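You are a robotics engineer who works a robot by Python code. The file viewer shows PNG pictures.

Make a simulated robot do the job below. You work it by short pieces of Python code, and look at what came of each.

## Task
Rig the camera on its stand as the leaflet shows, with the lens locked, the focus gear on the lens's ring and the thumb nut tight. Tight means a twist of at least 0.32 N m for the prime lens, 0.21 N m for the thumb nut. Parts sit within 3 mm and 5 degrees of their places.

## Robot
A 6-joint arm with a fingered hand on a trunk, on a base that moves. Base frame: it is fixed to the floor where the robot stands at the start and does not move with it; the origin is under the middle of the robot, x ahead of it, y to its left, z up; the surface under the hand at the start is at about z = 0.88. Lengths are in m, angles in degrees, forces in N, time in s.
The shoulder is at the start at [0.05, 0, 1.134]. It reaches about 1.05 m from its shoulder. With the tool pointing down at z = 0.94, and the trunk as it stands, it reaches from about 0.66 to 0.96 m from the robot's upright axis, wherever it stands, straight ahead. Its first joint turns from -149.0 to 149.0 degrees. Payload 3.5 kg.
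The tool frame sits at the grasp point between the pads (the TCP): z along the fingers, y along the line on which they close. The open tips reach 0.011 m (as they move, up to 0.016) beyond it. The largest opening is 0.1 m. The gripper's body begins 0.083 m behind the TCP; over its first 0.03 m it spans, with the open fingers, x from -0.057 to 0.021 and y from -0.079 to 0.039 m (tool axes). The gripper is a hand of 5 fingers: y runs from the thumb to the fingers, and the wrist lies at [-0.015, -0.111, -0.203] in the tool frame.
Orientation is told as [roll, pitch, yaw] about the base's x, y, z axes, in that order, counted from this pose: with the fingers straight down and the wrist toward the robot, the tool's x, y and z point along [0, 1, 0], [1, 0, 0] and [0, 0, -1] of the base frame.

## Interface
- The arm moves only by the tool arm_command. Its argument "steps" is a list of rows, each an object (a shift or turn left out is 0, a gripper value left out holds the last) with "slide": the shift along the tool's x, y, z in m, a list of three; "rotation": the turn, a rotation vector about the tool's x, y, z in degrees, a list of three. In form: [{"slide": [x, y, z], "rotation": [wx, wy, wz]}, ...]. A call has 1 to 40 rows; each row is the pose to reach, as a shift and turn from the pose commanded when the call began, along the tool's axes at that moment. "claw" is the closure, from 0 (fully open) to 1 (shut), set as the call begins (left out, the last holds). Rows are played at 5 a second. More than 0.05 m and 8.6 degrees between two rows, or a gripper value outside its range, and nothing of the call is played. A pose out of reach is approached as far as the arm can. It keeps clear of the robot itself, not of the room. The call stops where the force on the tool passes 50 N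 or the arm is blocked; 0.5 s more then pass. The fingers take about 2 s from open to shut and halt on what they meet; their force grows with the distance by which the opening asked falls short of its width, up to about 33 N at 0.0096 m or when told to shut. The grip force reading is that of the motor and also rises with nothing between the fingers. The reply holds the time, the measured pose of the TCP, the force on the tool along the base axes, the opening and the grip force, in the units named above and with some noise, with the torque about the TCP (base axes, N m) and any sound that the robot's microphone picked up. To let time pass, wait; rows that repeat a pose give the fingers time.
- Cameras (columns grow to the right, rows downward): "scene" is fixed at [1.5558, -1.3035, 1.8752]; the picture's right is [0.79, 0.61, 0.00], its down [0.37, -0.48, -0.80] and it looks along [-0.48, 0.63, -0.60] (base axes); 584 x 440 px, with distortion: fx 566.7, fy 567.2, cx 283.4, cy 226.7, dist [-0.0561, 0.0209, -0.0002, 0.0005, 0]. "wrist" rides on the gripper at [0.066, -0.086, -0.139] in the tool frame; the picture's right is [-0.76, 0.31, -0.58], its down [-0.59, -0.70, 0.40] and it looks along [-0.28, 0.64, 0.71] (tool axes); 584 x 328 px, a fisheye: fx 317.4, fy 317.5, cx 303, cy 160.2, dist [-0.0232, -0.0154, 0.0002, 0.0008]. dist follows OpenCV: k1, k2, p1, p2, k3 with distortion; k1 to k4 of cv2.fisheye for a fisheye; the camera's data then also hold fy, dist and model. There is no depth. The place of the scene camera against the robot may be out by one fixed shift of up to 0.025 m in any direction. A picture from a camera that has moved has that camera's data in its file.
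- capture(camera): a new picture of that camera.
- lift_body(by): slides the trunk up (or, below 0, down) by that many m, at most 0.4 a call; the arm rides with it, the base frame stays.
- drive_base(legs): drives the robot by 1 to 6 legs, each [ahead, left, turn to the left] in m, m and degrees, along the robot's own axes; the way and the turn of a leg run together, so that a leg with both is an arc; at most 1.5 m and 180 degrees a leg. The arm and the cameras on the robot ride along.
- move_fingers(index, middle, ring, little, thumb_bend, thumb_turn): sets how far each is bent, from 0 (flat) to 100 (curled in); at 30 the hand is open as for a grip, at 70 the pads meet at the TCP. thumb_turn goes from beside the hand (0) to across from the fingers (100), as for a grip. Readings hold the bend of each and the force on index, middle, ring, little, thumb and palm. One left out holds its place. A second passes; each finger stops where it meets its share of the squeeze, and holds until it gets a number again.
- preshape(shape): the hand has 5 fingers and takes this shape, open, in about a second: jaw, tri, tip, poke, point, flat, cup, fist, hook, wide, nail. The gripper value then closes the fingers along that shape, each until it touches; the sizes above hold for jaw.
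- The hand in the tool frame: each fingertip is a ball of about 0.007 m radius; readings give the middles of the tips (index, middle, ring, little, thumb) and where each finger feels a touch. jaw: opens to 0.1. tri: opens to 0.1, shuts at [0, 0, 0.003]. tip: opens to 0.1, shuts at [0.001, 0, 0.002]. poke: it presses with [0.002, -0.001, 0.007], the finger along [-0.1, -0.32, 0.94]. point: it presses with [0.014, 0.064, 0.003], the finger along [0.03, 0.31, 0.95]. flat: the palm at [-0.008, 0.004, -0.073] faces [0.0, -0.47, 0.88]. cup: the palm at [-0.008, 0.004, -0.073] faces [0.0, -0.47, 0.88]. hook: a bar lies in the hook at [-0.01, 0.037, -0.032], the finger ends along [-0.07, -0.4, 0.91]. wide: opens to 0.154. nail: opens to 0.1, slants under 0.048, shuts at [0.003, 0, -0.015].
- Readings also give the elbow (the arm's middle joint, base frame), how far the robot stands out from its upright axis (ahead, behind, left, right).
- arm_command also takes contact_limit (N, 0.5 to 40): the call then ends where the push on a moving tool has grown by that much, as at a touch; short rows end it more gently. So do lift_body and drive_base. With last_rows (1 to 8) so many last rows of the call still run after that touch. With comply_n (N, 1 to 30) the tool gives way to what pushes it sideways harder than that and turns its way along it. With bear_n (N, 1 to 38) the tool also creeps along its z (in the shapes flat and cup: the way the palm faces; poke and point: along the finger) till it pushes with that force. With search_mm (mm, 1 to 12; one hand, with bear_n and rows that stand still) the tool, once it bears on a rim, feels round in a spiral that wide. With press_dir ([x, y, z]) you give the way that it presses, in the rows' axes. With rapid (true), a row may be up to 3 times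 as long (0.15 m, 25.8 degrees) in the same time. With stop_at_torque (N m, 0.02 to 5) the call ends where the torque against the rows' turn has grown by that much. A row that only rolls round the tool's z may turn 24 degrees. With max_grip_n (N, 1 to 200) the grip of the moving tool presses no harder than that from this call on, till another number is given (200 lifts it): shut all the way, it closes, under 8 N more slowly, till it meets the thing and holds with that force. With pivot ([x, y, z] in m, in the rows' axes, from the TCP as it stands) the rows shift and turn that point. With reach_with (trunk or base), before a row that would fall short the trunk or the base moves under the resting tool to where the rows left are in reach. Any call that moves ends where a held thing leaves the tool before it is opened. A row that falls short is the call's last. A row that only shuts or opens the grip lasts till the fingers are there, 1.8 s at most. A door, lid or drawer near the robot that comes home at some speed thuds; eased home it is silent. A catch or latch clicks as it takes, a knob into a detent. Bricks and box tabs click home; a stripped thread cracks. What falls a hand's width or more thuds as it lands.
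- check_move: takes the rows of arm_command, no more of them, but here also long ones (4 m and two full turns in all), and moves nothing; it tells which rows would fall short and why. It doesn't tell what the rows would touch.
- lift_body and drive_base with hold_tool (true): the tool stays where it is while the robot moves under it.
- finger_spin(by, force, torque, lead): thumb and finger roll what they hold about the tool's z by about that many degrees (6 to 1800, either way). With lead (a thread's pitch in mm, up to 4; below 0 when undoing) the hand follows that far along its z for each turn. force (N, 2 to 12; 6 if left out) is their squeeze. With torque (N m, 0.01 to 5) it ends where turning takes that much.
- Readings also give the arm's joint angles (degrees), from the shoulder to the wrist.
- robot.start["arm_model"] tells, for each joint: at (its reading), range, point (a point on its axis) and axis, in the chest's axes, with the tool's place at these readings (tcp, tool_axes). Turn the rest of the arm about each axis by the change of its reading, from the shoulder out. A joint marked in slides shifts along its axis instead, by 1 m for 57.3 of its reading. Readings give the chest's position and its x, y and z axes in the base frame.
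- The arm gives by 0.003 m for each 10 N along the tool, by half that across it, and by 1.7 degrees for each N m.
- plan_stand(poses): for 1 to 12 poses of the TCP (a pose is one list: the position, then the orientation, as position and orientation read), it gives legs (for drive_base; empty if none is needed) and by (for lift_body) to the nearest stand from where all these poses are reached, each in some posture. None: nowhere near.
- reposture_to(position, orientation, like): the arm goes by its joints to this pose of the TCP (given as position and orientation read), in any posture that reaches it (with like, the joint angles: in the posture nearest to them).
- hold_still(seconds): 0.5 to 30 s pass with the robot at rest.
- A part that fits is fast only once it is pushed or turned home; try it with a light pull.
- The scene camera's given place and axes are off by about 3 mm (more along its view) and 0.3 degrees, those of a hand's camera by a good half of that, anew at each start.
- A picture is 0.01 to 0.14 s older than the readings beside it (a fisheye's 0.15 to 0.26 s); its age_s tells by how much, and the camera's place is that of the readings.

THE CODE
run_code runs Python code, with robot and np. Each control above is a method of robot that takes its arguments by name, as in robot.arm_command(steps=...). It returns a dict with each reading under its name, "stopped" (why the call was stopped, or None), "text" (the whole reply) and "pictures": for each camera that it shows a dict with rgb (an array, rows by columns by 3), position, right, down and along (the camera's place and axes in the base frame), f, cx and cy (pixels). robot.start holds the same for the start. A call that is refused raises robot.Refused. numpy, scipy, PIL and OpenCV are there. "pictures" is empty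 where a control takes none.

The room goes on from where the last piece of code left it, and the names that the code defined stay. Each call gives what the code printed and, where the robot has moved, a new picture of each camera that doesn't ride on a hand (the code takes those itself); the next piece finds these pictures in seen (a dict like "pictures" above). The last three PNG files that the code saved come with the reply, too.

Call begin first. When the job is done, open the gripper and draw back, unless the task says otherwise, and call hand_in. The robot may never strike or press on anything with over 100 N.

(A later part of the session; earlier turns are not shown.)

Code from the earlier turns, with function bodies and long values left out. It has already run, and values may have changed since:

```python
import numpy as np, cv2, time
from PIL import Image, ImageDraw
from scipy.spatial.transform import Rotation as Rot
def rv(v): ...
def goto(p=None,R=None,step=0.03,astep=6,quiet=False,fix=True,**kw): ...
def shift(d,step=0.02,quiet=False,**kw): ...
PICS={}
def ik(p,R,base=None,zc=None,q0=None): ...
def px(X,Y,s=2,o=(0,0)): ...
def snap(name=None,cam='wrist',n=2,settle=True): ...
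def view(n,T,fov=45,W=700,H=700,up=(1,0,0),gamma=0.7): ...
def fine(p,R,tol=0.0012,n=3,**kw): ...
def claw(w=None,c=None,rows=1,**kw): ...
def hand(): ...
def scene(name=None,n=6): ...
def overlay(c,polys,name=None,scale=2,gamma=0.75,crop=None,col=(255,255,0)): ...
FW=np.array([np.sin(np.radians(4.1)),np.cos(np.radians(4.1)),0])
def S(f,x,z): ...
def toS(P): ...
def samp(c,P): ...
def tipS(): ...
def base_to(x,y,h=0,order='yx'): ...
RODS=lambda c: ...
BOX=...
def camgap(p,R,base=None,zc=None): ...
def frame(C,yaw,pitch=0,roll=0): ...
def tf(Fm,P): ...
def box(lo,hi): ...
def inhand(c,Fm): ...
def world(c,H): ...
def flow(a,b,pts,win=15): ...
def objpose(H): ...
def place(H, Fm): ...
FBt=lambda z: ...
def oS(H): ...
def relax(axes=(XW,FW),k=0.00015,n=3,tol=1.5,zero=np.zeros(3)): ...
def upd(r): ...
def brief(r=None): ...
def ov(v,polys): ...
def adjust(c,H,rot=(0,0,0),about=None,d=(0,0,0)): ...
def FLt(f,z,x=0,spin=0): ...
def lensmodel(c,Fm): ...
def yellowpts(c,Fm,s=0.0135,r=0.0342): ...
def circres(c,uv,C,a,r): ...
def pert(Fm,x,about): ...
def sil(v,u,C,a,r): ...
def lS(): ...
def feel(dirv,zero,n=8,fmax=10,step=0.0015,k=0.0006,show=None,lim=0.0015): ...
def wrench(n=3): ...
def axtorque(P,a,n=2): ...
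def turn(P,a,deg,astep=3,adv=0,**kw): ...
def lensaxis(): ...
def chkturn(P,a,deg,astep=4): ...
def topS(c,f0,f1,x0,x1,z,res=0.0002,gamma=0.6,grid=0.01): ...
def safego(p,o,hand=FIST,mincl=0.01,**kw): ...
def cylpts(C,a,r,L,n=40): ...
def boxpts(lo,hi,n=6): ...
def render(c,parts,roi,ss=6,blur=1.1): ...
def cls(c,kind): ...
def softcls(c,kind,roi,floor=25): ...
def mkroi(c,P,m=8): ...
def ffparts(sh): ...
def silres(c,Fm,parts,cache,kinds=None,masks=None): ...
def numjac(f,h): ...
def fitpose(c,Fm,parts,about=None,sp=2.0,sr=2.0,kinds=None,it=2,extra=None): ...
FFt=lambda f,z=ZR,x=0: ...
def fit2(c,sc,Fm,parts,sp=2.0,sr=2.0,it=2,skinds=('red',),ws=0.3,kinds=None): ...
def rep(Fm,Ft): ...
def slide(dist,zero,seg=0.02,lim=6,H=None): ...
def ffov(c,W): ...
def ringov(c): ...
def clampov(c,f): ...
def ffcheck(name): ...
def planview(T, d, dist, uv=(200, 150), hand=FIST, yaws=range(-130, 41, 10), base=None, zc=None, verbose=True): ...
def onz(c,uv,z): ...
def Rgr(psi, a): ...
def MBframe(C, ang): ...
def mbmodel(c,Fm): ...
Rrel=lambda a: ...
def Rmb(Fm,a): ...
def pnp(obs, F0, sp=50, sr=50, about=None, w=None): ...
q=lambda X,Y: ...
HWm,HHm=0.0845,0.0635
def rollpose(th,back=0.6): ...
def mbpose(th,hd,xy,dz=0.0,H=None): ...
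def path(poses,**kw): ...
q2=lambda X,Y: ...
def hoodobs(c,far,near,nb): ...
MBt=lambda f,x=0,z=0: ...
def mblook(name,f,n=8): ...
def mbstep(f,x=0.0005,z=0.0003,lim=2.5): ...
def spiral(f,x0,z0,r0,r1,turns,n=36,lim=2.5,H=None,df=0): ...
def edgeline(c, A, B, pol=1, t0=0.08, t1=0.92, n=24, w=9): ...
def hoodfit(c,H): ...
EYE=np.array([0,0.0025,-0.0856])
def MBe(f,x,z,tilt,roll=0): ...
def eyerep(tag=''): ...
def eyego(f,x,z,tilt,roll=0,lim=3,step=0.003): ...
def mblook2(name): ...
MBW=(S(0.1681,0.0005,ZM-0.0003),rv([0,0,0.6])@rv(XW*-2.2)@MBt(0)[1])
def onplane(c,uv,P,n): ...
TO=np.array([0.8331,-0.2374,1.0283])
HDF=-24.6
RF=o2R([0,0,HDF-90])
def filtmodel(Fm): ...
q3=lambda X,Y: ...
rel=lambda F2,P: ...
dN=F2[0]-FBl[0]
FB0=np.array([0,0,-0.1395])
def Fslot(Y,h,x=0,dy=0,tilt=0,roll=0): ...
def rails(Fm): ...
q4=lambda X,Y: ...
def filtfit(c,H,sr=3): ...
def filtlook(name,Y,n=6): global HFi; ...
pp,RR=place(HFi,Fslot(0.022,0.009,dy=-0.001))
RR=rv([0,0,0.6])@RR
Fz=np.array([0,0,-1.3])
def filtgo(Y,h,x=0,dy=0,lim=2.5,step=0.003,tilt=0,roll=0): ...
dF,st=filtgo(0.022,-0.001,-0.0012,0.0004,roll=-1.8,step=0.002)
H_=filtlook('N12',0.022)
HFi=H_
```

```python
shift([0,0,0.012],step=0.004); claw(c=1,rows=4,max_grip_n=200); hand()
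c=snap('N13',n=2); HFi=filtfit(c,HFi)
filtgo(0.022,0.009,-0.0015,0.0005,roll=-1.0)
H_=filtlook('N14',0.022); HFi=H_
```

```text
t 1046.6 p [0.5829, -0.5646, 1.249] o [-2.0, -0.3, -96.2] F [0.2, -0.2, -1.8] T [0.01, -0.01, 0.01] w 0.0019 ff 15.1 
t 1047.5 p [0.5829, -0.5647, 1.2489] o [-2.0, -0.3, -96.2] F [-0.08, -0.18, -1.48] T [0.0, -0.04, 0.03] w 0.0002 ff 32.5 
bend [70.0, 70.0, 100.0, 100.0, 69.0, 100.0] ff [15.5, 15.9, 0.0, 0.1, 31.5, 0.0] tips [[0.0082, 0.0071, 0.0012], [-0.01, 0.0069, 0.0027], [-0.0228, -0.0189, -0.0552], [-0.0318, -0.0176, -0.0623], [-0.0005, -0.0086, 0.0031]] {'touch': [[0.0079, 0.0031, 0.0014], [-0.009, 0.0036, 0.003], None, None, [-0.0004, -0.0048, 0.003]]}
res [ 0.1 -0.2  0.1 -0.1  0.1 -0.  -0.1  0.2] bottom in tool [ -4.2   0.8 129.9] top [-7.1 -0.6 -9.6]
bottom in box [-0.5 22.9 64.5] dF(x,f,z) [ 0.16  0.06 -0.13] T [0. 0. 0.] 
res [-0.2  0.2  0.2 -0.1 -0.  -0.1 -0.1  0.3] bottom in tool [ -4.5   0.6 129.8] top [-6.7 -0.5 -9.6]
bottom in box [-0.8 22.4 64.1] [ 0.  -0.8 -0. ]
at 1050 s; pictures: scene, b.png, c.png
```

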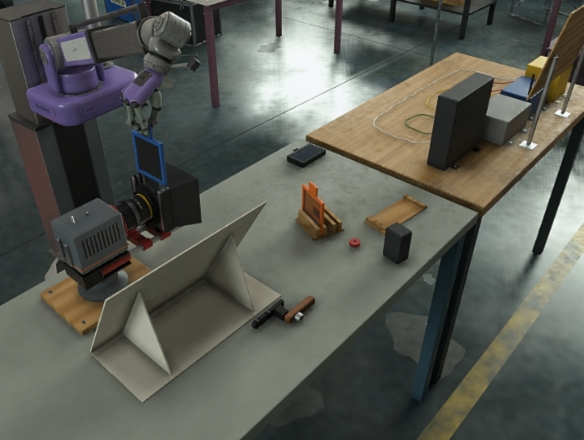

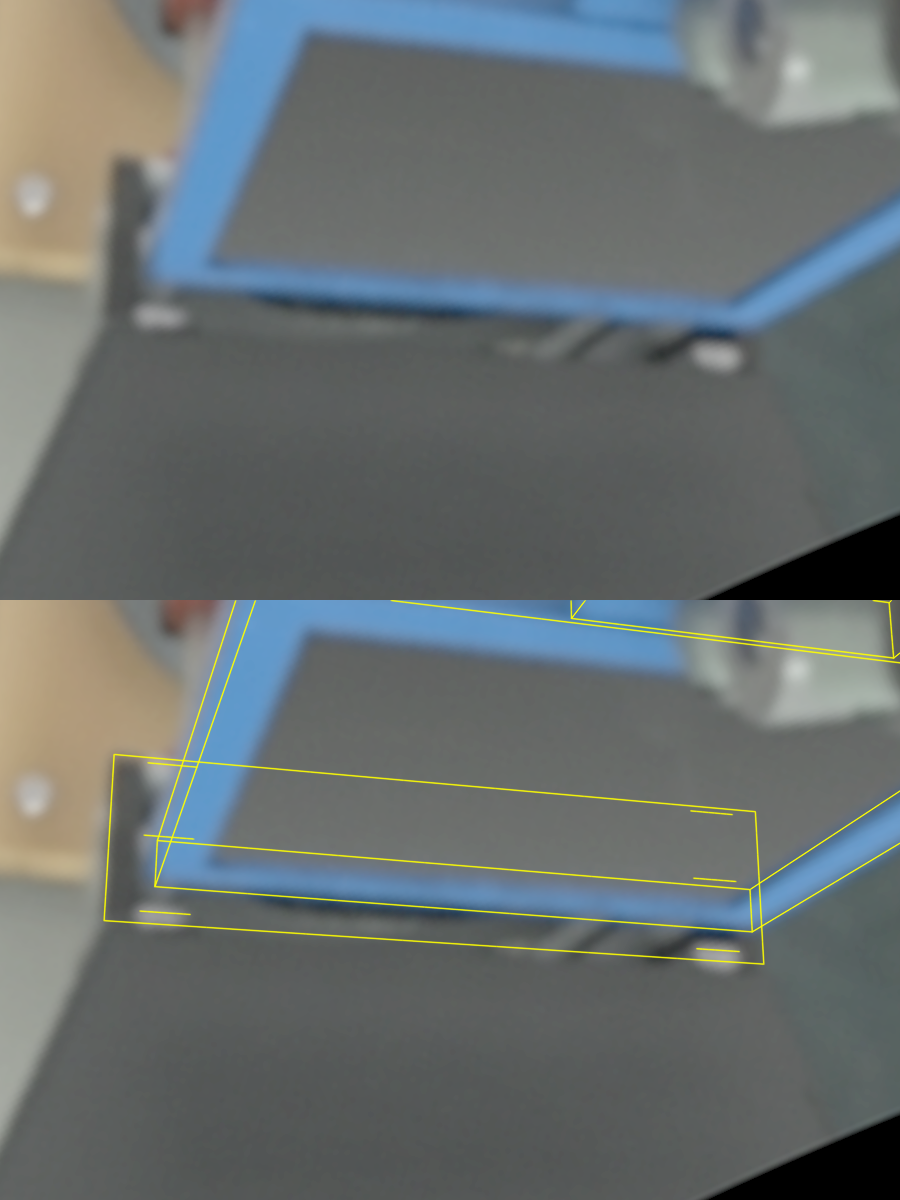

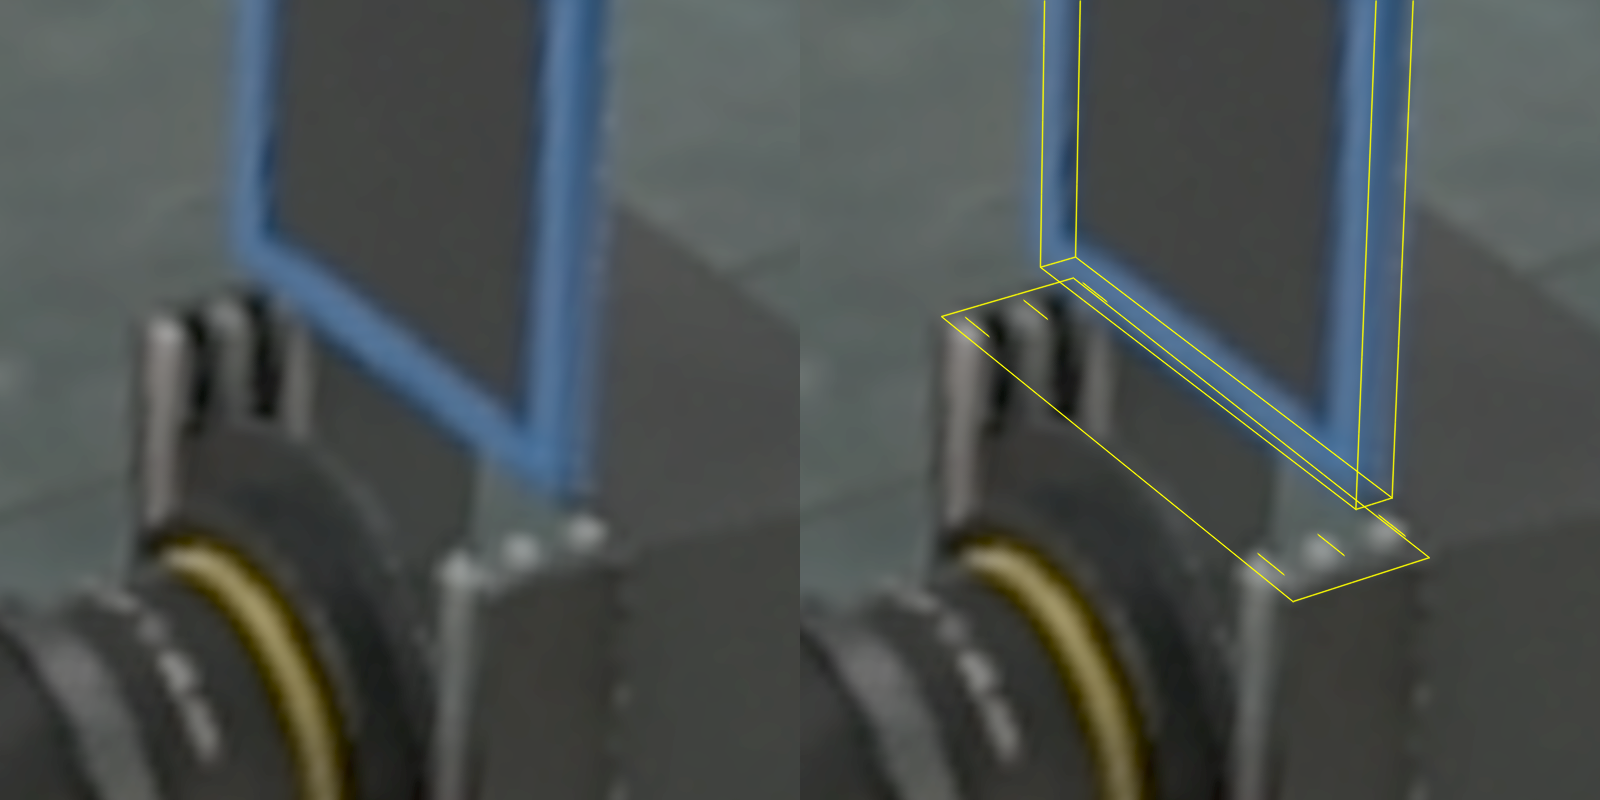

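```python
filtgo(0.022,0.0,-0.0005,0.0008,roll=-3)
filtgo(0.022,-0.0005,-0.0032,0.0008,roll=-3,step=0.002)
dF,st=filtgo(0.022,-0.006,-0.003,0.0008,roll=-1.5,step=0.002)
if not st and dF[2]<1.2: dF,st=filtgo(0.022,-0.018,-0.0018,0.0008,roll=0)
H_=filtlook('N15',0.022)
```

```text
bottom in box [-1.9 21.2 55. ] dF(x,f,z) [-0.05 -0.16 -0.09] T [0.02 0.02 0.02] 
bottom in box [-3.1 22.4 53.8] dF(x,f,z) [-0.54  0.18  0.15] T [ 0.01  0.   -0.02] 
bottom in box [-1.1 22.3 48. ] dF(x,f,z) [0.12 0.41 0.36] T [ 0.03  0.02 -0.01] 
bottom in box [-1.9 25.1 38. ] dF(x,f,z) [ 0.24 -0.16 -0.28] T [ 0.02 -0.01 -0.01] 
res [ 0.1 -0.1  0.1 -0.1 -0.1 -0.   0.1 -0.2] bottom in tool [ -4.2   1.4 129.9] top [-7.  -0.6 -9.5]
bottom in box [-1.  24.4 37.9] [-0.1 -0.4 -0.4]
at 1057 s; pictures: scene, b.png, c.png
```

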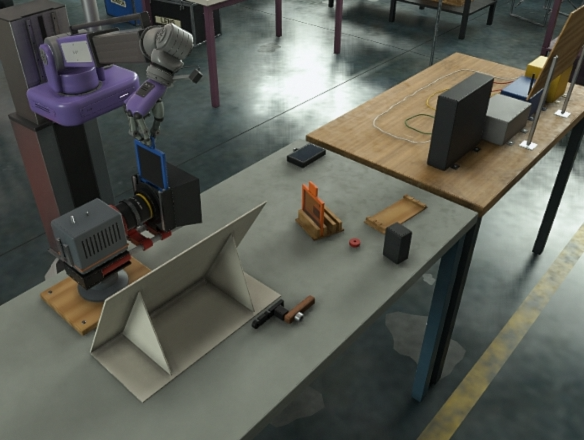

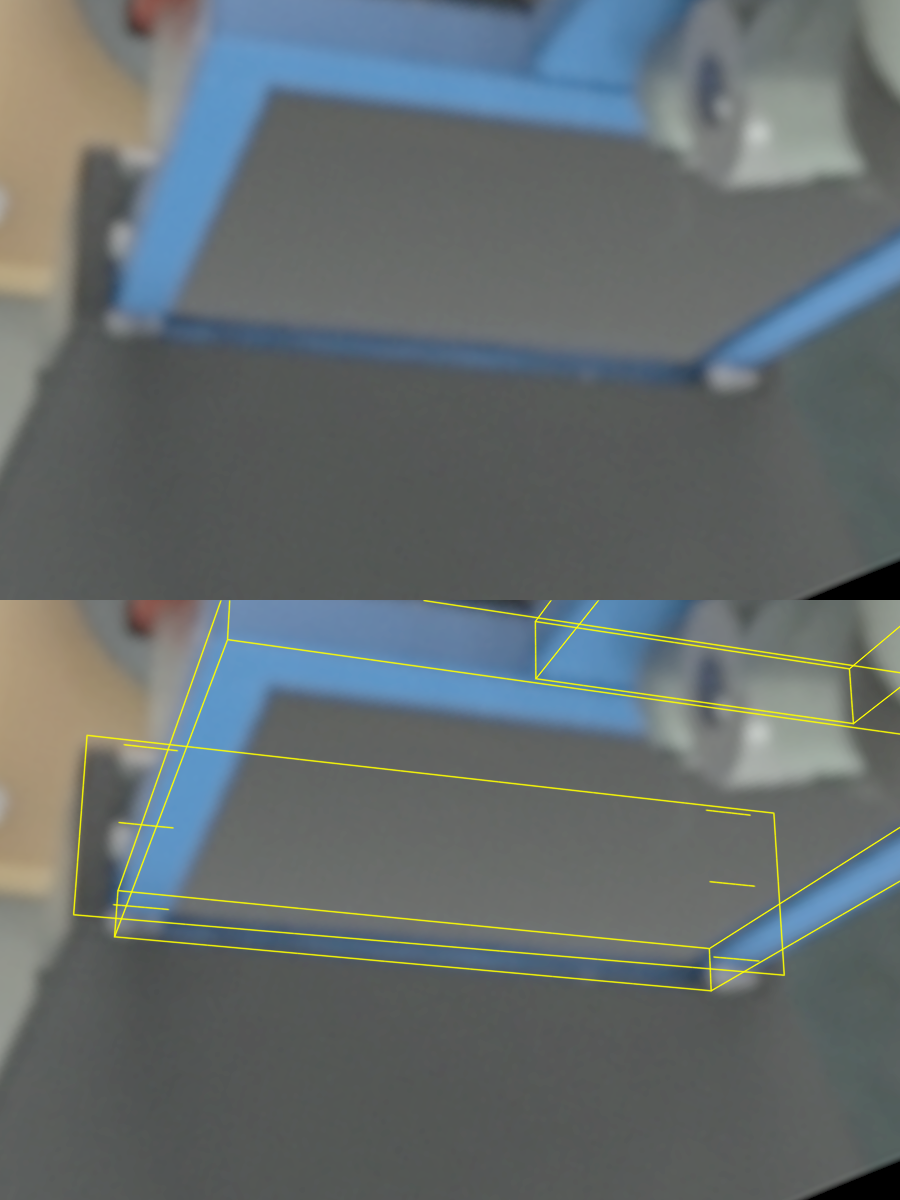

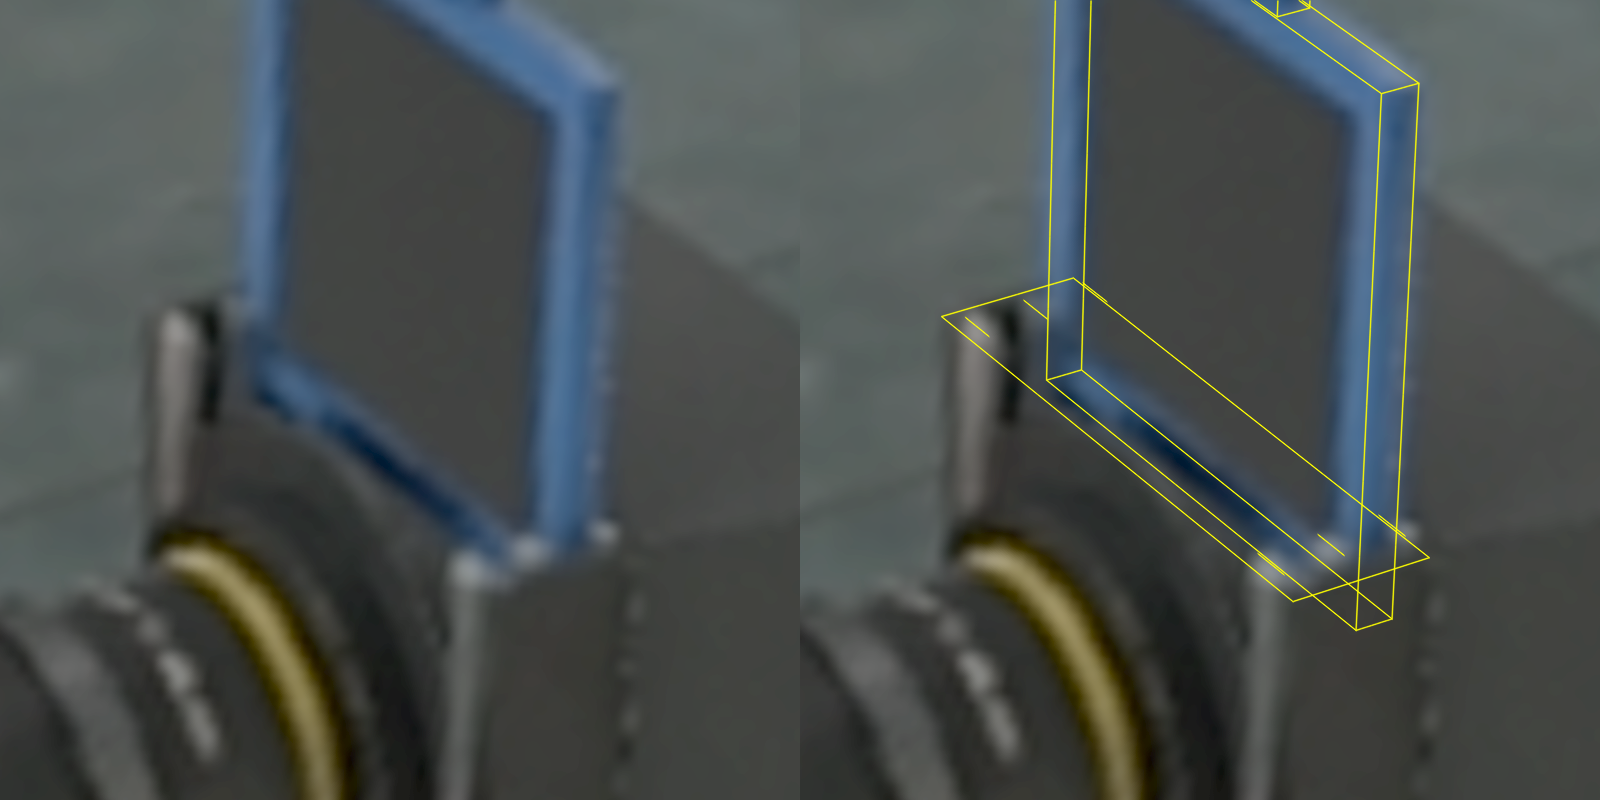

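```python
xx=-0.0015
for h in (-0.04,-0.07,-0.10,-0.108,-0.114):
    dF,st=filtgo(0.022,h,xx,0.0,step=0.004,lim=3)
    if st or dF[2]>1.5: break
hand()
c=snap('N16',n=2); s=scene('sN16')
Image.fromarray(overlay(c,rails(MBW),scale=3,gamma=0.5,crop=(60,80,460,328))).save('b.png')
v=view(s,S(0.17,0,1.06),fov=10,W=900,H=900,up=(0,0,1),gamma=0.55)
Image.fromarray(np.hstack([v['rgb'],overlay(v,mbmodel(v,MBW)+ringov(v),scale=1,gamma=1)])).save('c.png')
```

```text
bottom in box [-2.4 20.6 13.8] dF(x,f,z) [-0.45  0.3   0.07] T [ 0.01  0.   -0.03] 
bottom in box [ -2.6  21.8 -12.9] dF(x,f,z) [ 0.36  0.18 -0.13] T [ 0.06 -0.02 -0.01] 
bottom in box [  0.3  23.5 -44.8] dF(x,f,z) [-0.6  -0.14  0.15] T [-0.    0.01 -0.02] 
bottom in box [ -1.4  22.1 -54.1] dF(x,f,z) [-0.51  0.39 -0.28] T [ 0.04 -0.02  0.04] 
bottom in box [ -1.4  21.2 -57.1] dF(x,f,z) [-0.25  0.67  1.74] T [ 0.04 -0.01 -0.01] STOP
bend [70.0, 70.0, 100.0, 100.0, 69.0, 100.0] ff [15.5, 15.1, 0.1, 0.0, 31.3, 0.1] tips [[0.0082, 0.0071, 0.0012], [-0.01, 0.0069, 0.0027], [-0.0228, -0.0189, -0.0552], [-0.0318, -0.0176, -0.0623], [-0.0003, -0.0098, 0.0029]] {'touch': [[0.0082, 0.0032, 0.0022], [-0.009, 0.0026, 0.0025], None, None, [0.0003, -0.0048, 0.0036]]}
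at 1068 s; pictures: scene, b.png, c.png
```

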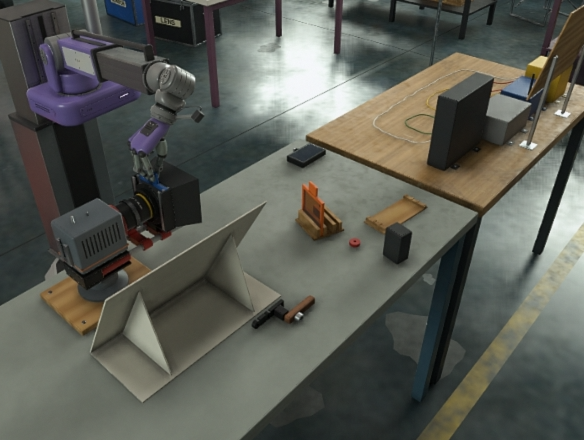

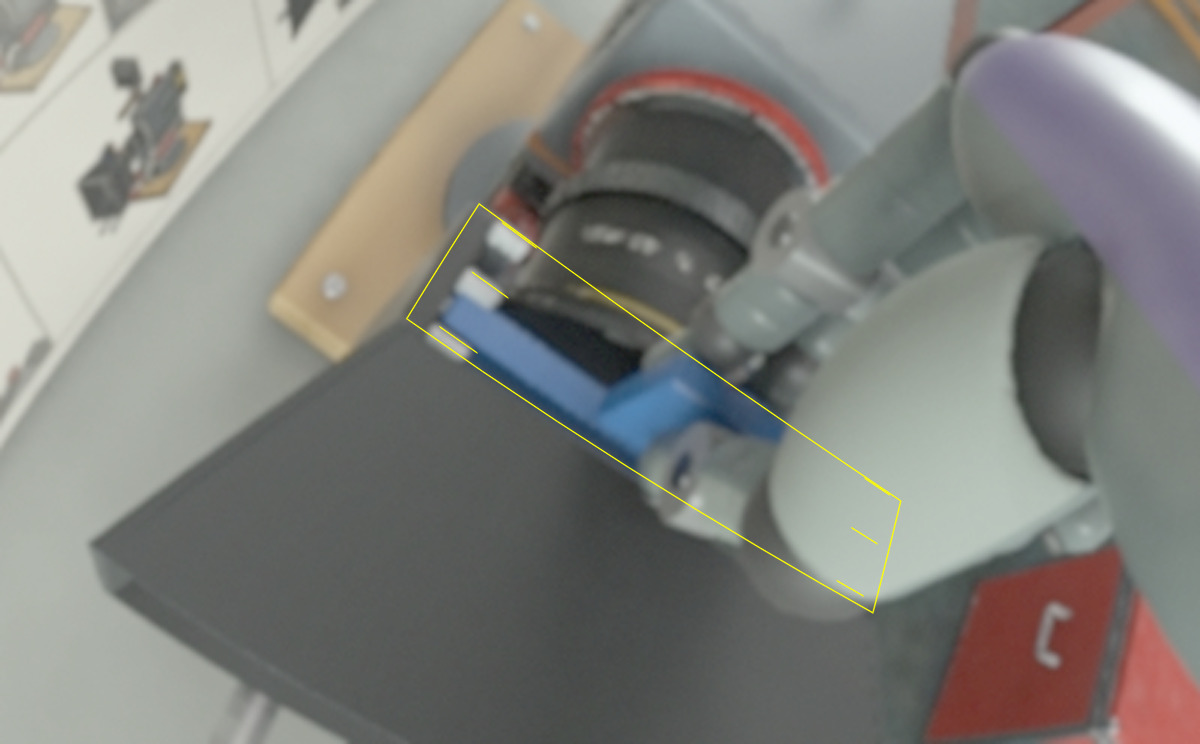

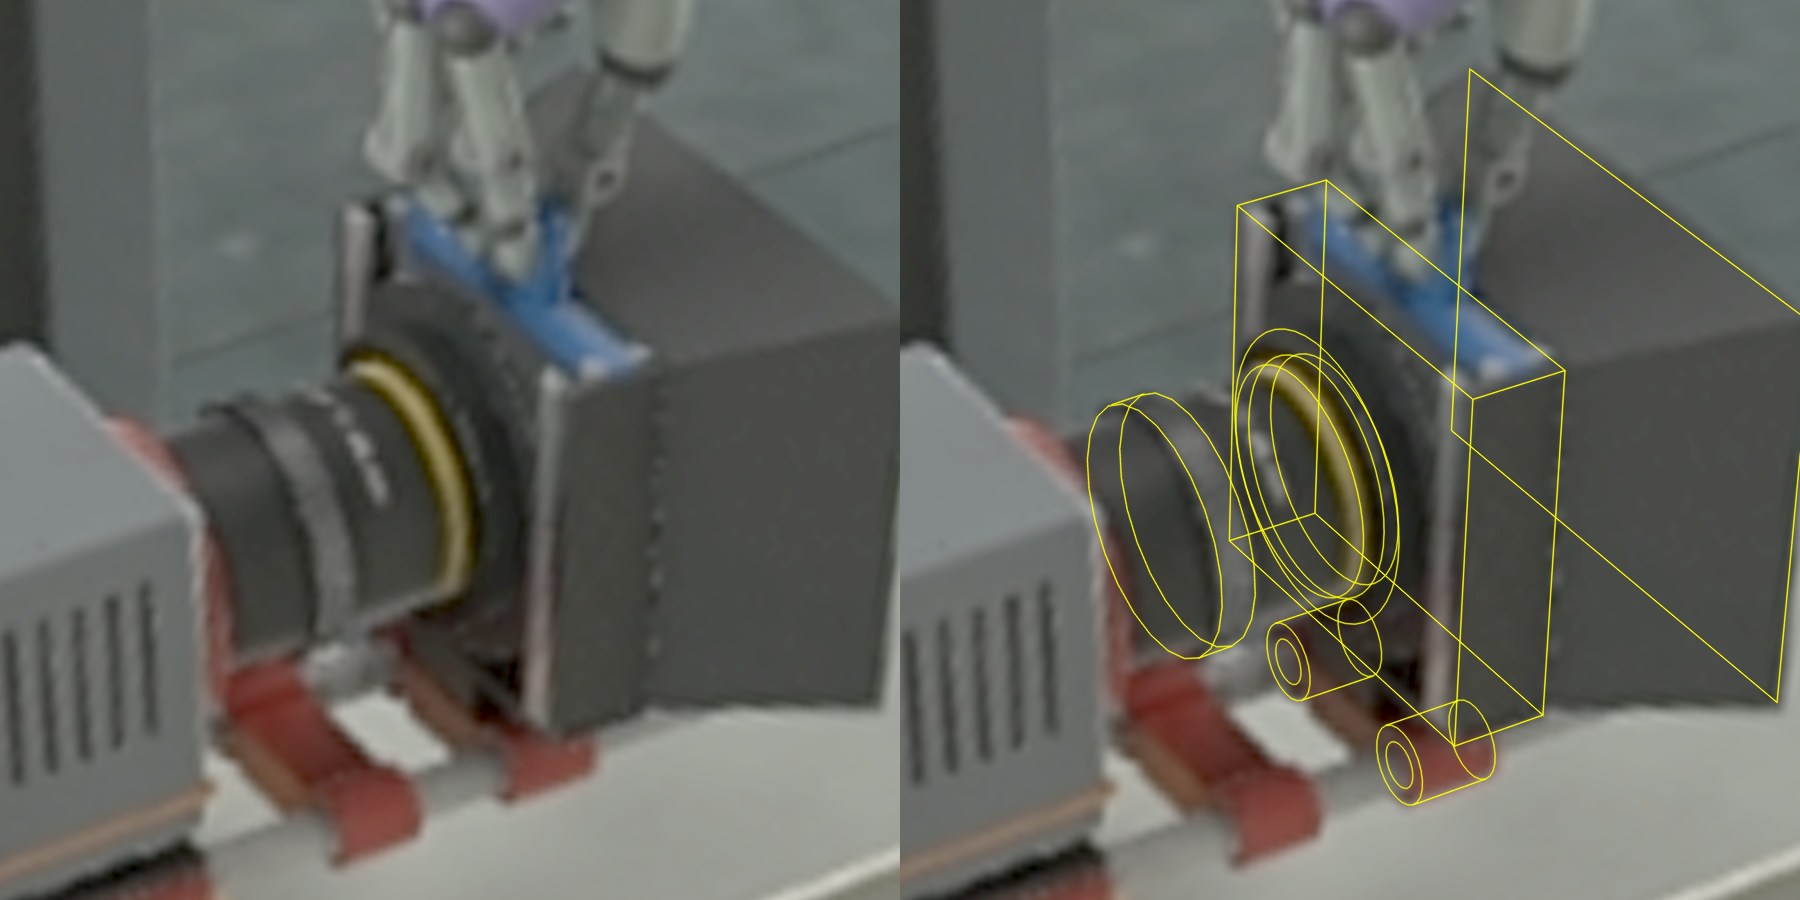

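```python
claw(c=1,rows=2,max_grip_n=5); claw(0.028,rows=4)
shift([0,0,0.03],step=0.006,contact_limit=3); shift([0,0,0.04])
c=snap('N17',n=3); Image.fromarray(overlay(c,rails(MBW),scale=3,gamma=0.5,crop=(60,80,460,328))).save('b.png')
BOX['matte']=([0.49,-0.60,0.95],[0.675,-0.485,1.145])
goto([0.53,-0.33,1.20],[0,0,-94])
base_to(0.07,-0.10)
PO=TO+dN*[1,1,0]+RF[:,0]*0.005+[0,0,-0.0055]
goto(PO+[0,0,0.075],[0,0,-100]); fine(PO+[0,0,0.035],RF)
FOr=frame(TO+dN,HDF)
c=snap('N18',n=3); Image.fromarray(overlay(c,filtmodel(FOr),scale=3,crop=(100,60,450,328))).save('a.png')
```

```text
t 1068.9 p [0.5847, -0.5694, 1.127] o [-0.7, -1.8, -94.4] F [-0.38, 0.52, 0.51] T [0.04, 0.0, 0.01] w 0.0009 ff 7.0 
t 1071.0 p [0.5849, -0.5694, 1.1266] o [-0.7, -1.8, -94.4] F [-0.19, 0.08, 0.16] T [0.05, 0.02, -0.01] w 0.0264 ff 0.1 
t 1072.6 p [0.5846, -0.568, 1.1572] o [-0.7, -1.8, -94.4] F [0.4, -0.2, -0.1] T [-0.02, 0.01, -0.01] w 0.0264 ff 0.1 
t 1073.6 p [0.5854, -0.568, 1.1979] o [-0.7, -1.8, -94.4] F [-0.2, -0.1, -1.1] T [-0.03, 0.0, 0.05] w 0.0264 ff 0.0 
t 1076.4 p [0.5275, -0.3313, 1.1991] o [0.0, 0.1, -94.0] F [-0.4, 0.2, -0.3] T [0.0, 0.01, 0.0] w 0.0264 ff 0.0 
t 1079.6 p [0.8049, -0.1776, 1.1997] o [-0.1, 0.2, -94.5] F [-0.8, -1.0, 0.1] T [-0.03, -0.01, 0.02] w 0.0264 ff 0.2 
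base [0.0776, -0.1075, -1.3]
t 1081.0 p [0.8375, -0.2374, 1.0957] o [-0.3, 0.1, -99.9] F [-0.2, 0.3, 0.0] T [0.0, 0.02, -0.02] w 0.0264 ff 0.2 
t 1083.5 p [0.837, -0.2374, 1.0592] o [0.3, 0.0, -114.6] F [0.1, 0.0, 0.4] T [0.01, 0.02, -0.01] w 0.0264 ff 0.0
at 1084 s; pictures: scene, b.png, a.png
```

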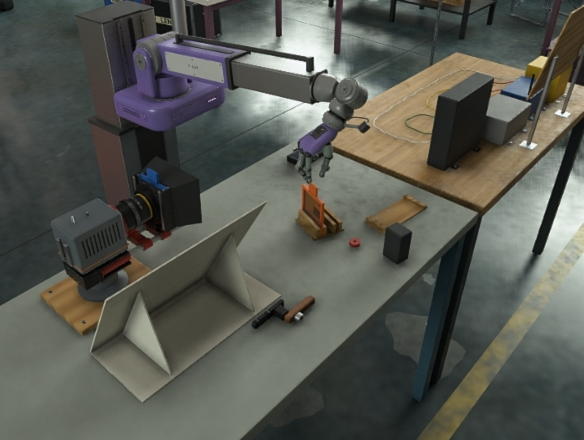

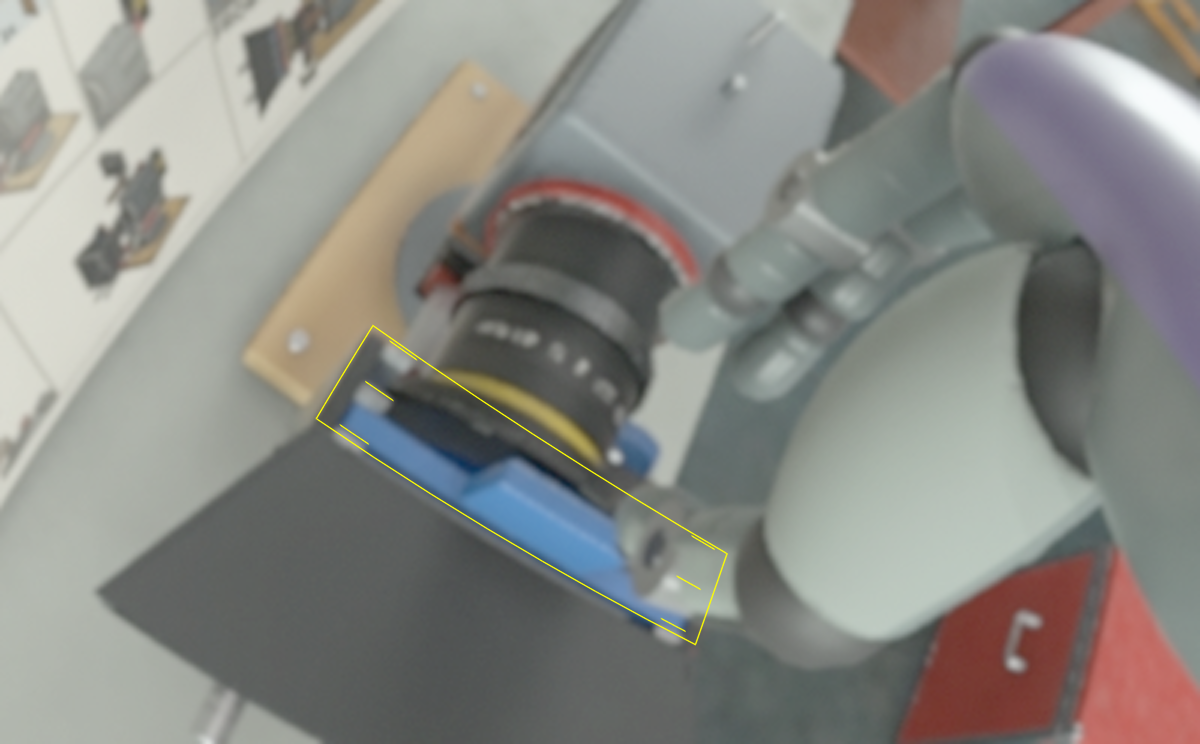

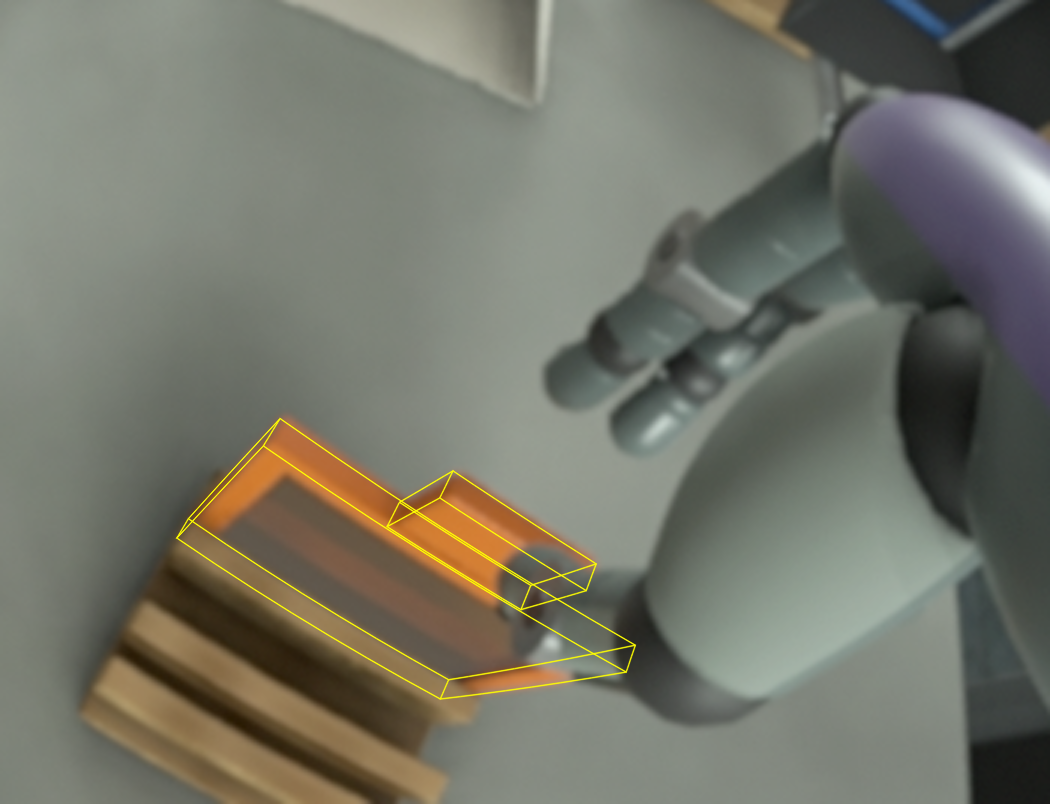

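```python
PO=FOr[0]+RF[:,0]*0.0005+RF[:,1]*0.0005+[0,0,-0.0062]
fine(PO+[0,0,0.022],RF,tol=0.001,n=2)
r=goto(PO,RF,step=0.006,contact_limit=3); fine(PO,RF,tol=0.0015,n=1)
claw(c=1,rows=3,max_grip_n=8); claw(c=1,rows=4,max_grip_n=200); hand()
c=snap('N19',n=2); HFi=inhand(c,FOr); print(HFi[0])
shift([0,0,0.012],step=0.004,contact_limit=4); Fm,Tm=wrench(1); print(Fm,Tm)
shift([0,0,0.045],step=0.008,contact_limit=4); hand()
goto([0.80,-0.2,1.16],[0,0,-94],step=0.02,astep=4)
FCOL='orange'; c=snap('N20',n=3); HFi=filtfit(c,HFi)
Image.fromarray(overlay(c,filtmodel(world(c,HFi)),scale=4,crop=(140,140,380,328))).save('a.png')
```

```text
t 1085.1 p [0.8355, -0.2357, 1.0435] o [0.2, -0.2, -114.5] F [-0.2, -0.6, 0.6] T [0.02, 0.03, -0.01] w 0.0264 ff 0.1 
t 1086.4 p [0.835, -0.2373, 1.0229] o [0.2, -0.2, -114.5] F [-0.1, -0.8, -0.3] T [-0.04, -0.01, 0.0] w 0.0264 ff 0.0 
t 1086.8 p [0.8332, -0.2357, 1.0187] o [-0.3, 0.1, -114.6] F [-0.6, -0.1, -0.3] T [-0.03, -0.01, 0.01] w 0.0264 ff 0.0 
t 1088.7 p [0.8331, -0.2358, 1.0187] o [-0.3, 0.1, -114.6] F [0.0, -0.09, -0.13] T [-0.01, 0.01, 0.0] w 0.0057 ff 8.1 
t 1089.7 p [0.833, -0.2358, 1.0187] o [-0.3, 0.0, -114.6] F [-0.25, -0.03, 0.05] T [-0.02, 0.01, -0.03] w 0.0002 ff 32.9 
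bend [70.0, 70.0, 100.0, 100.0, 69.0, 100.0] ff [17.6, 15.6, 0.0, 0.0, 32.9, 0.0] tips [[0.0096, 0.007, 0.0023], [-0.0094, 0.007, 0.0036], [-0.023, -0.0203, -0.0555], [-0.0324, -0.0172, -0.0619], [0.0012, -0.0093, 0.0026]] {'touch': [[0.0086, 0.0047, 0.0017], [-0.0084, 0.0031, 0.0039], None, None, [0.0007, -0.0045, 0.003]]}
[-0.0003 -0.0003 -0.0073]
t 1091.3 p [0.833, -0.2376, 1.0316] o [-0.3, 0.1, -114.8] F [0.1, 0.1, -1.2] T [0.0, -0.05, -0.01] w 0.0002 ff 33.5 
[-0.06  0.16 -1.82] [-0.02  0.   -0.02]
t 1094.1 p [0.8326, -0.2357, 1.0768] o [-0.3, 0.1, -114.5] F [0.1, 0.5, -1.9] T [-0.01, -0.04, -0.02] w 0.0002 ff 32.6 
bend [70.0, 70.0, 100.0, 100.0, 69.0, 100.0] ff [15.7, 16.7, 0.0, 0.0, 32.6, 0.0] tips [[0.0096, 0.007, 0.0023], [-0.0078, 0.0069, 0.0044], [-0.0235, -0.0193, -0.0557], [-0.0317, -0.0173, -0.0624], [0.0012, -0.0093, 0.0026]] {'touch': [[0.0097, 0.0025, 0.0019], [-0.0081, 0.0039, 0.0028], None, None, [0.0009, -0.004, 0.0029]]}
t 1095.7 p [0.7997, -0.2002, 1.1589] o [0.0, -0.1, -94.2] F [0.9, 0.2, -2.0] T [-0.02, -0.01, 0.01] w 0.0002 ff 33.3 
res [ 0.2 -0.2  0.1 -0.  -0.  -0.1  0.   0.1] bottom in tool [ -1.2  -1.1 133.1] top [-1.5 -0.9 -6.4]
at 1096 s; pictures: scene, a.png
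```

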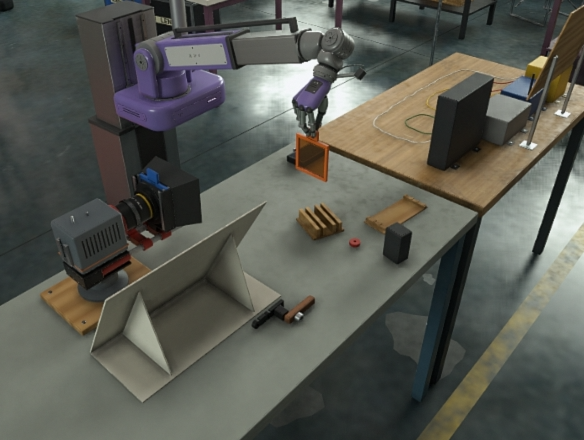

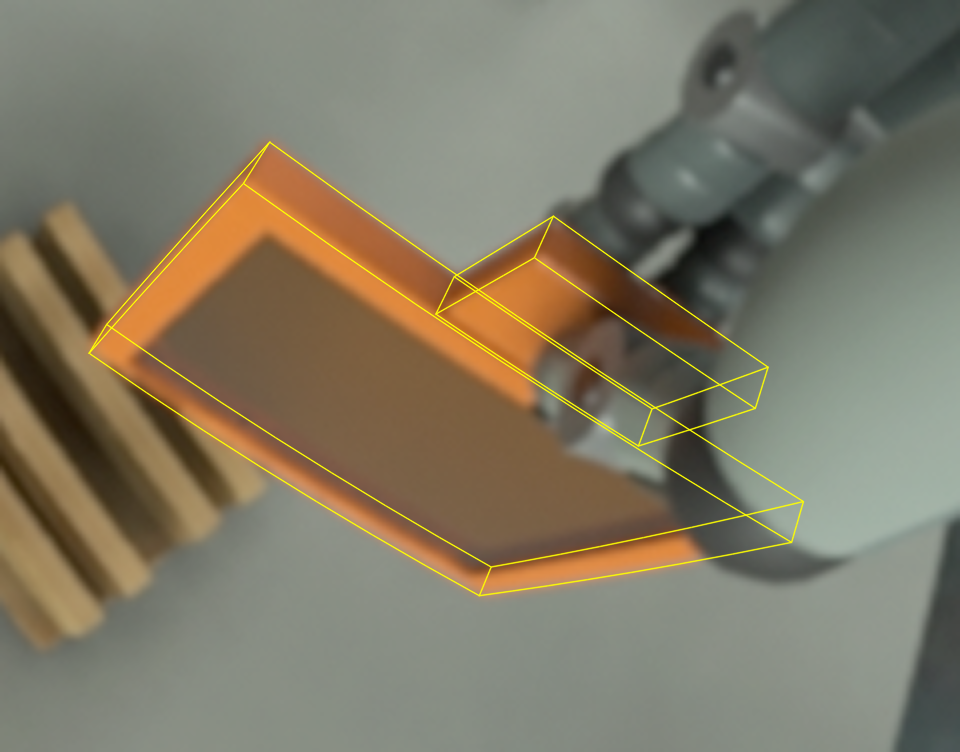

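```python
c=PICS['N17']; q5=lambda X,Y:px(X,Y,3,(60,80))
MBW0=MBW
MBW=pnp([(c,q5(398,357),[0.0502,0.0018,0.057]),(c,q5(374,398),[0.0502,0.015,0.057]),(c,q5(350,438),[0.0502,0.0285,0.057]),(c,q5(668,636),[-0.0502,0.0285,0.057]),(c,q5(97,592),[HWm,0.095,HHm])],MBW0,sp=[1,1.5,0.5],sr=[0.8,0.3,0.7],about=tf(MBW0,EYE))
print(toS(tf(MBW,[0,0,0.055])),toS(tf(MBW0,[0,0,0.055])))
base_to(-0.2,-0.27,order='xy')
goto([0.55,-0.40,1.29],[0,0,-94],step=0.02)
YS=0.0084
pp,RR=place(HFi,Fslot(YS,0.045,0,-0.001)); print(pp,ik(pp,RR))
goto(pp,RR,step=0.02); 
Fz=np.array([0,0,-1.45])
filtgo(YS,0.012,-0.001,-0.0005,roll=-1.5,step=0.005)
H_=filtlook('N21',YS); HFi=H_
```

```text
pnp [ 0.36  0.77  0.08 -0.74 -0.1  -0.18] res [ 0.3  0.1  0.2  0.1 -0.3  1.4  0.2 -0.9 -0.3 -0.7]
[0.1728 0.0004 1.11  ] [0.1702 0.0005 1.11  ]
t 1099.5 p [0.5265, -0.3612, 1.1592] o [0.2, 0.2, -94.4] F [0.0, 0.2, -0.1] T [-0.03, 0.01, 0.0] w 0.0002 ff 32.7 
base [-0.1956, -0.2645, -1.2]
t 1101.3 p [0.5497, -0.3995, 1.2907] o [0.0, 0.3, -94.0] F [0.8, 0.5, -1.3] T [-0.03, 0.03, 0.03] w 0.0002 ff 33.3 
[ 0.5809 -0.5723  1.2876] (array([ 13. , 111. ,   0. ,  18.1, -39.9, -99.5,  68.4]), True)
t 1103.7 p [0.5795, -0.5725, 1.2881] o [0.1, -3.5, -93.9] F [0.1, 0.6, -1.7] T [-0.02, 0.03, -0.01] w 0.0002 ff 33.0 
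bottom in box [ 0.5  5.9 67. ] dF(x,f,z) [-0.13 -0.07  0.46] T [0.01 0.   0.  ] 
res [-0.1  0.1  0.1  0.   0.1  0.   0.1 -0.1] bottom in tool [ -3.    4.5 132.3] top [-3.3 -2.  -7.1]
bottom in box [-1.8  0.5 67.9] [-2.8 -1.1  4.3]
at 1107 s; pictures: scene, b.png, c.png
```

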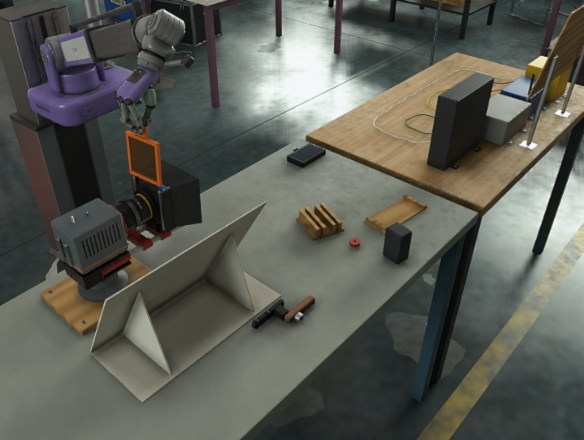

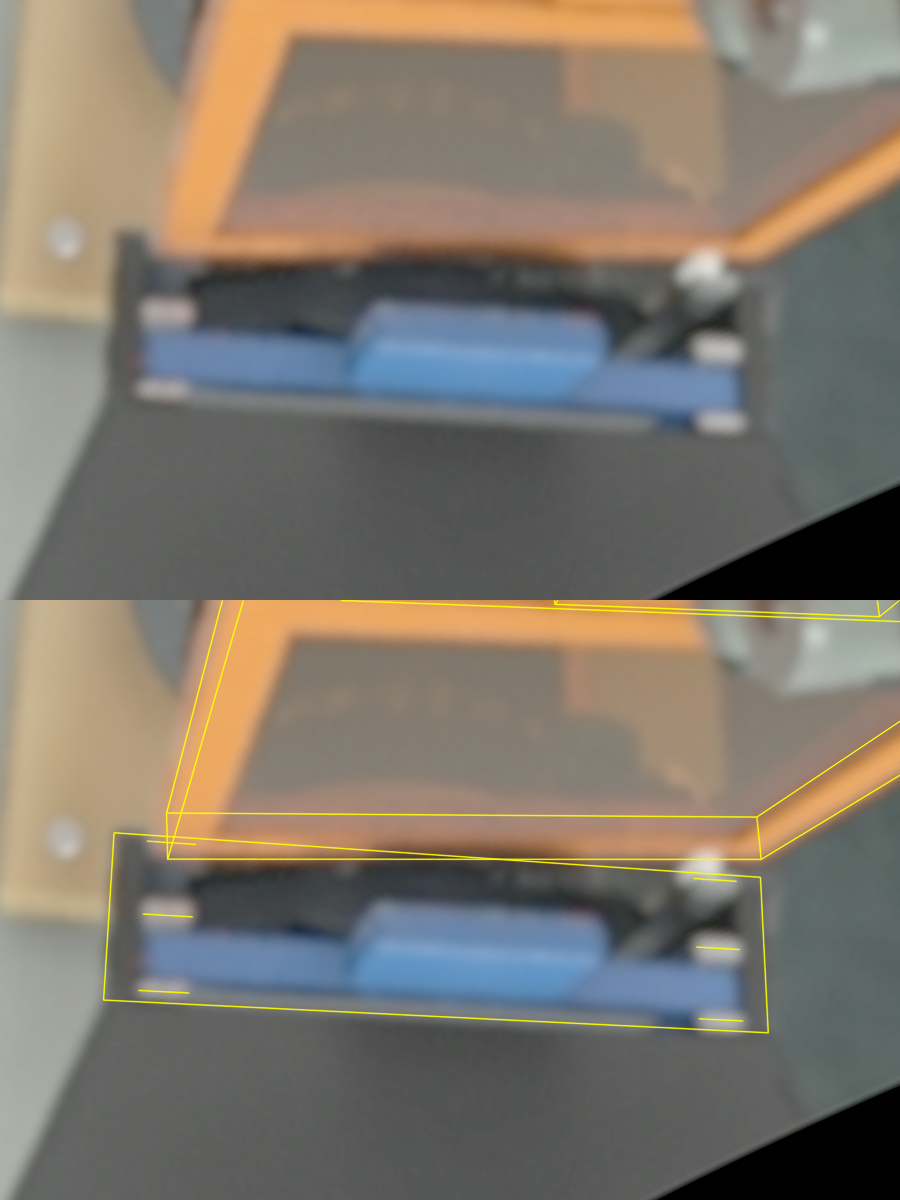

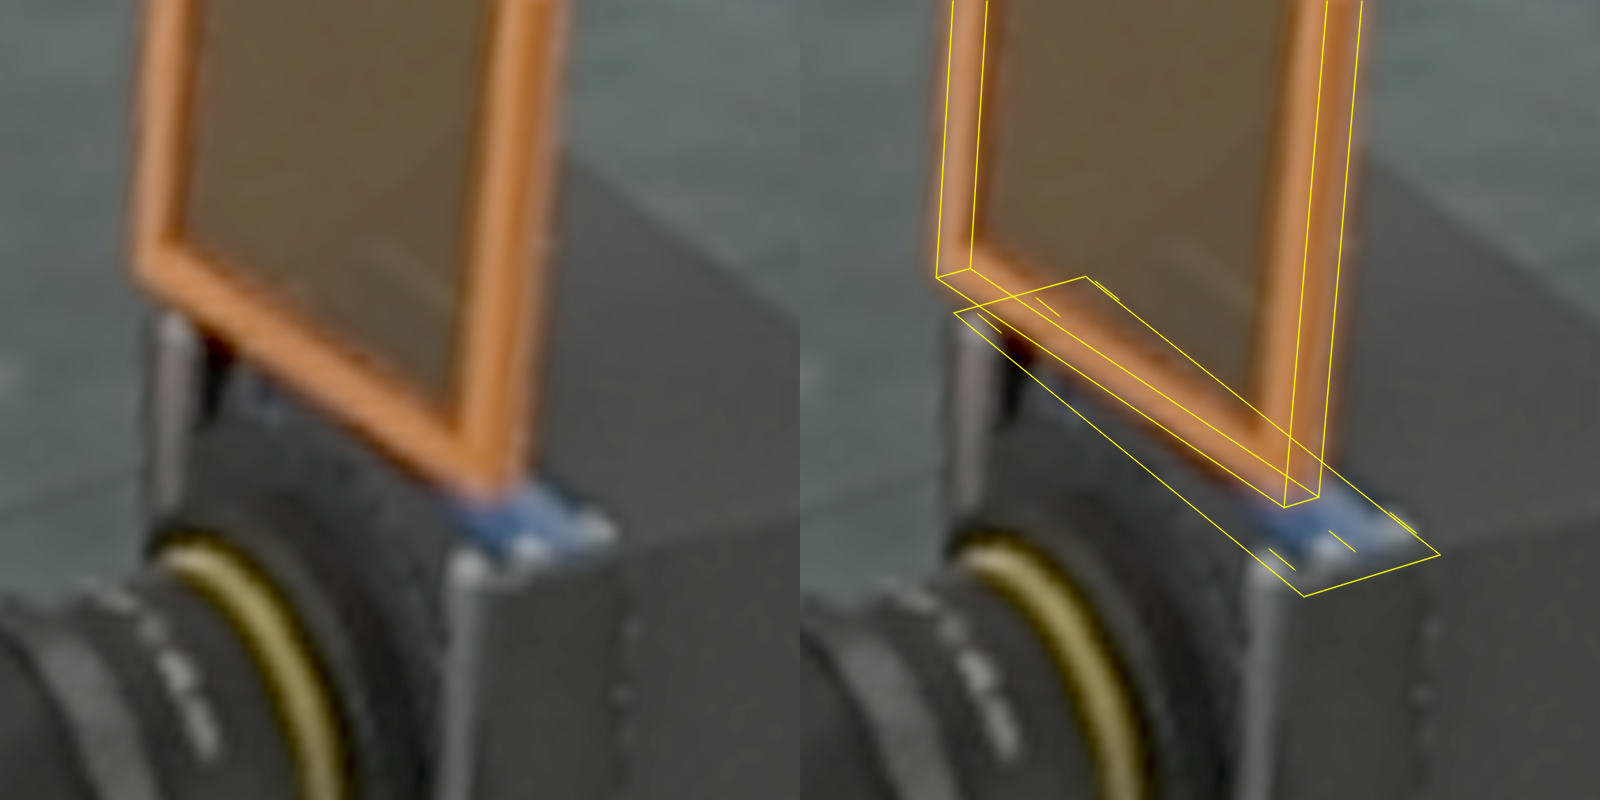

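```python
hand()
filtgo(YS,0.011,-0.001,0.0,roll=-2.5,step=0.003)
H_=filtlook('N22',YS); HFi=H_
```

```text
bend [71.0, 70.0, 100.0, 100.0, 69.0, 100.0] ff [14.5, 17.6, 0.1, 0.0, 32.5, 0.1] tips [[0.009, 0.005, 0.0021], [-0.0077, 0.0067, 0.0044], [-0.0235, -0.0193, -0.0557], [-0.0317, -0.0173, -0.0624], [-0.0012, -0.0104, 0.0028]] {'touch': [[0.0095, 0.0012, 0.0015], [-0.0094, 0.0027, 0.0035], None, None, [0.0009, -0.0058, 0.0033]]}
bottom in box [-3.5 10.9 67.3] dF(x,f,z) [-0.15 -0.27 -0.1 ] T [-0.01  0.04  0.  ] 
res [-0.2  0.3  0.2 -0.1 -0.2 -0.   0.1  0.2] bottom in tool [ -3.2   5.1 133. ] top [-3.2 -2.1 -6.3]
bottom in box [-2.9 10.  66.8] [-0.  -2.2 -0.3]
at 1109 s; pictures: scene, b.png, c.png
```

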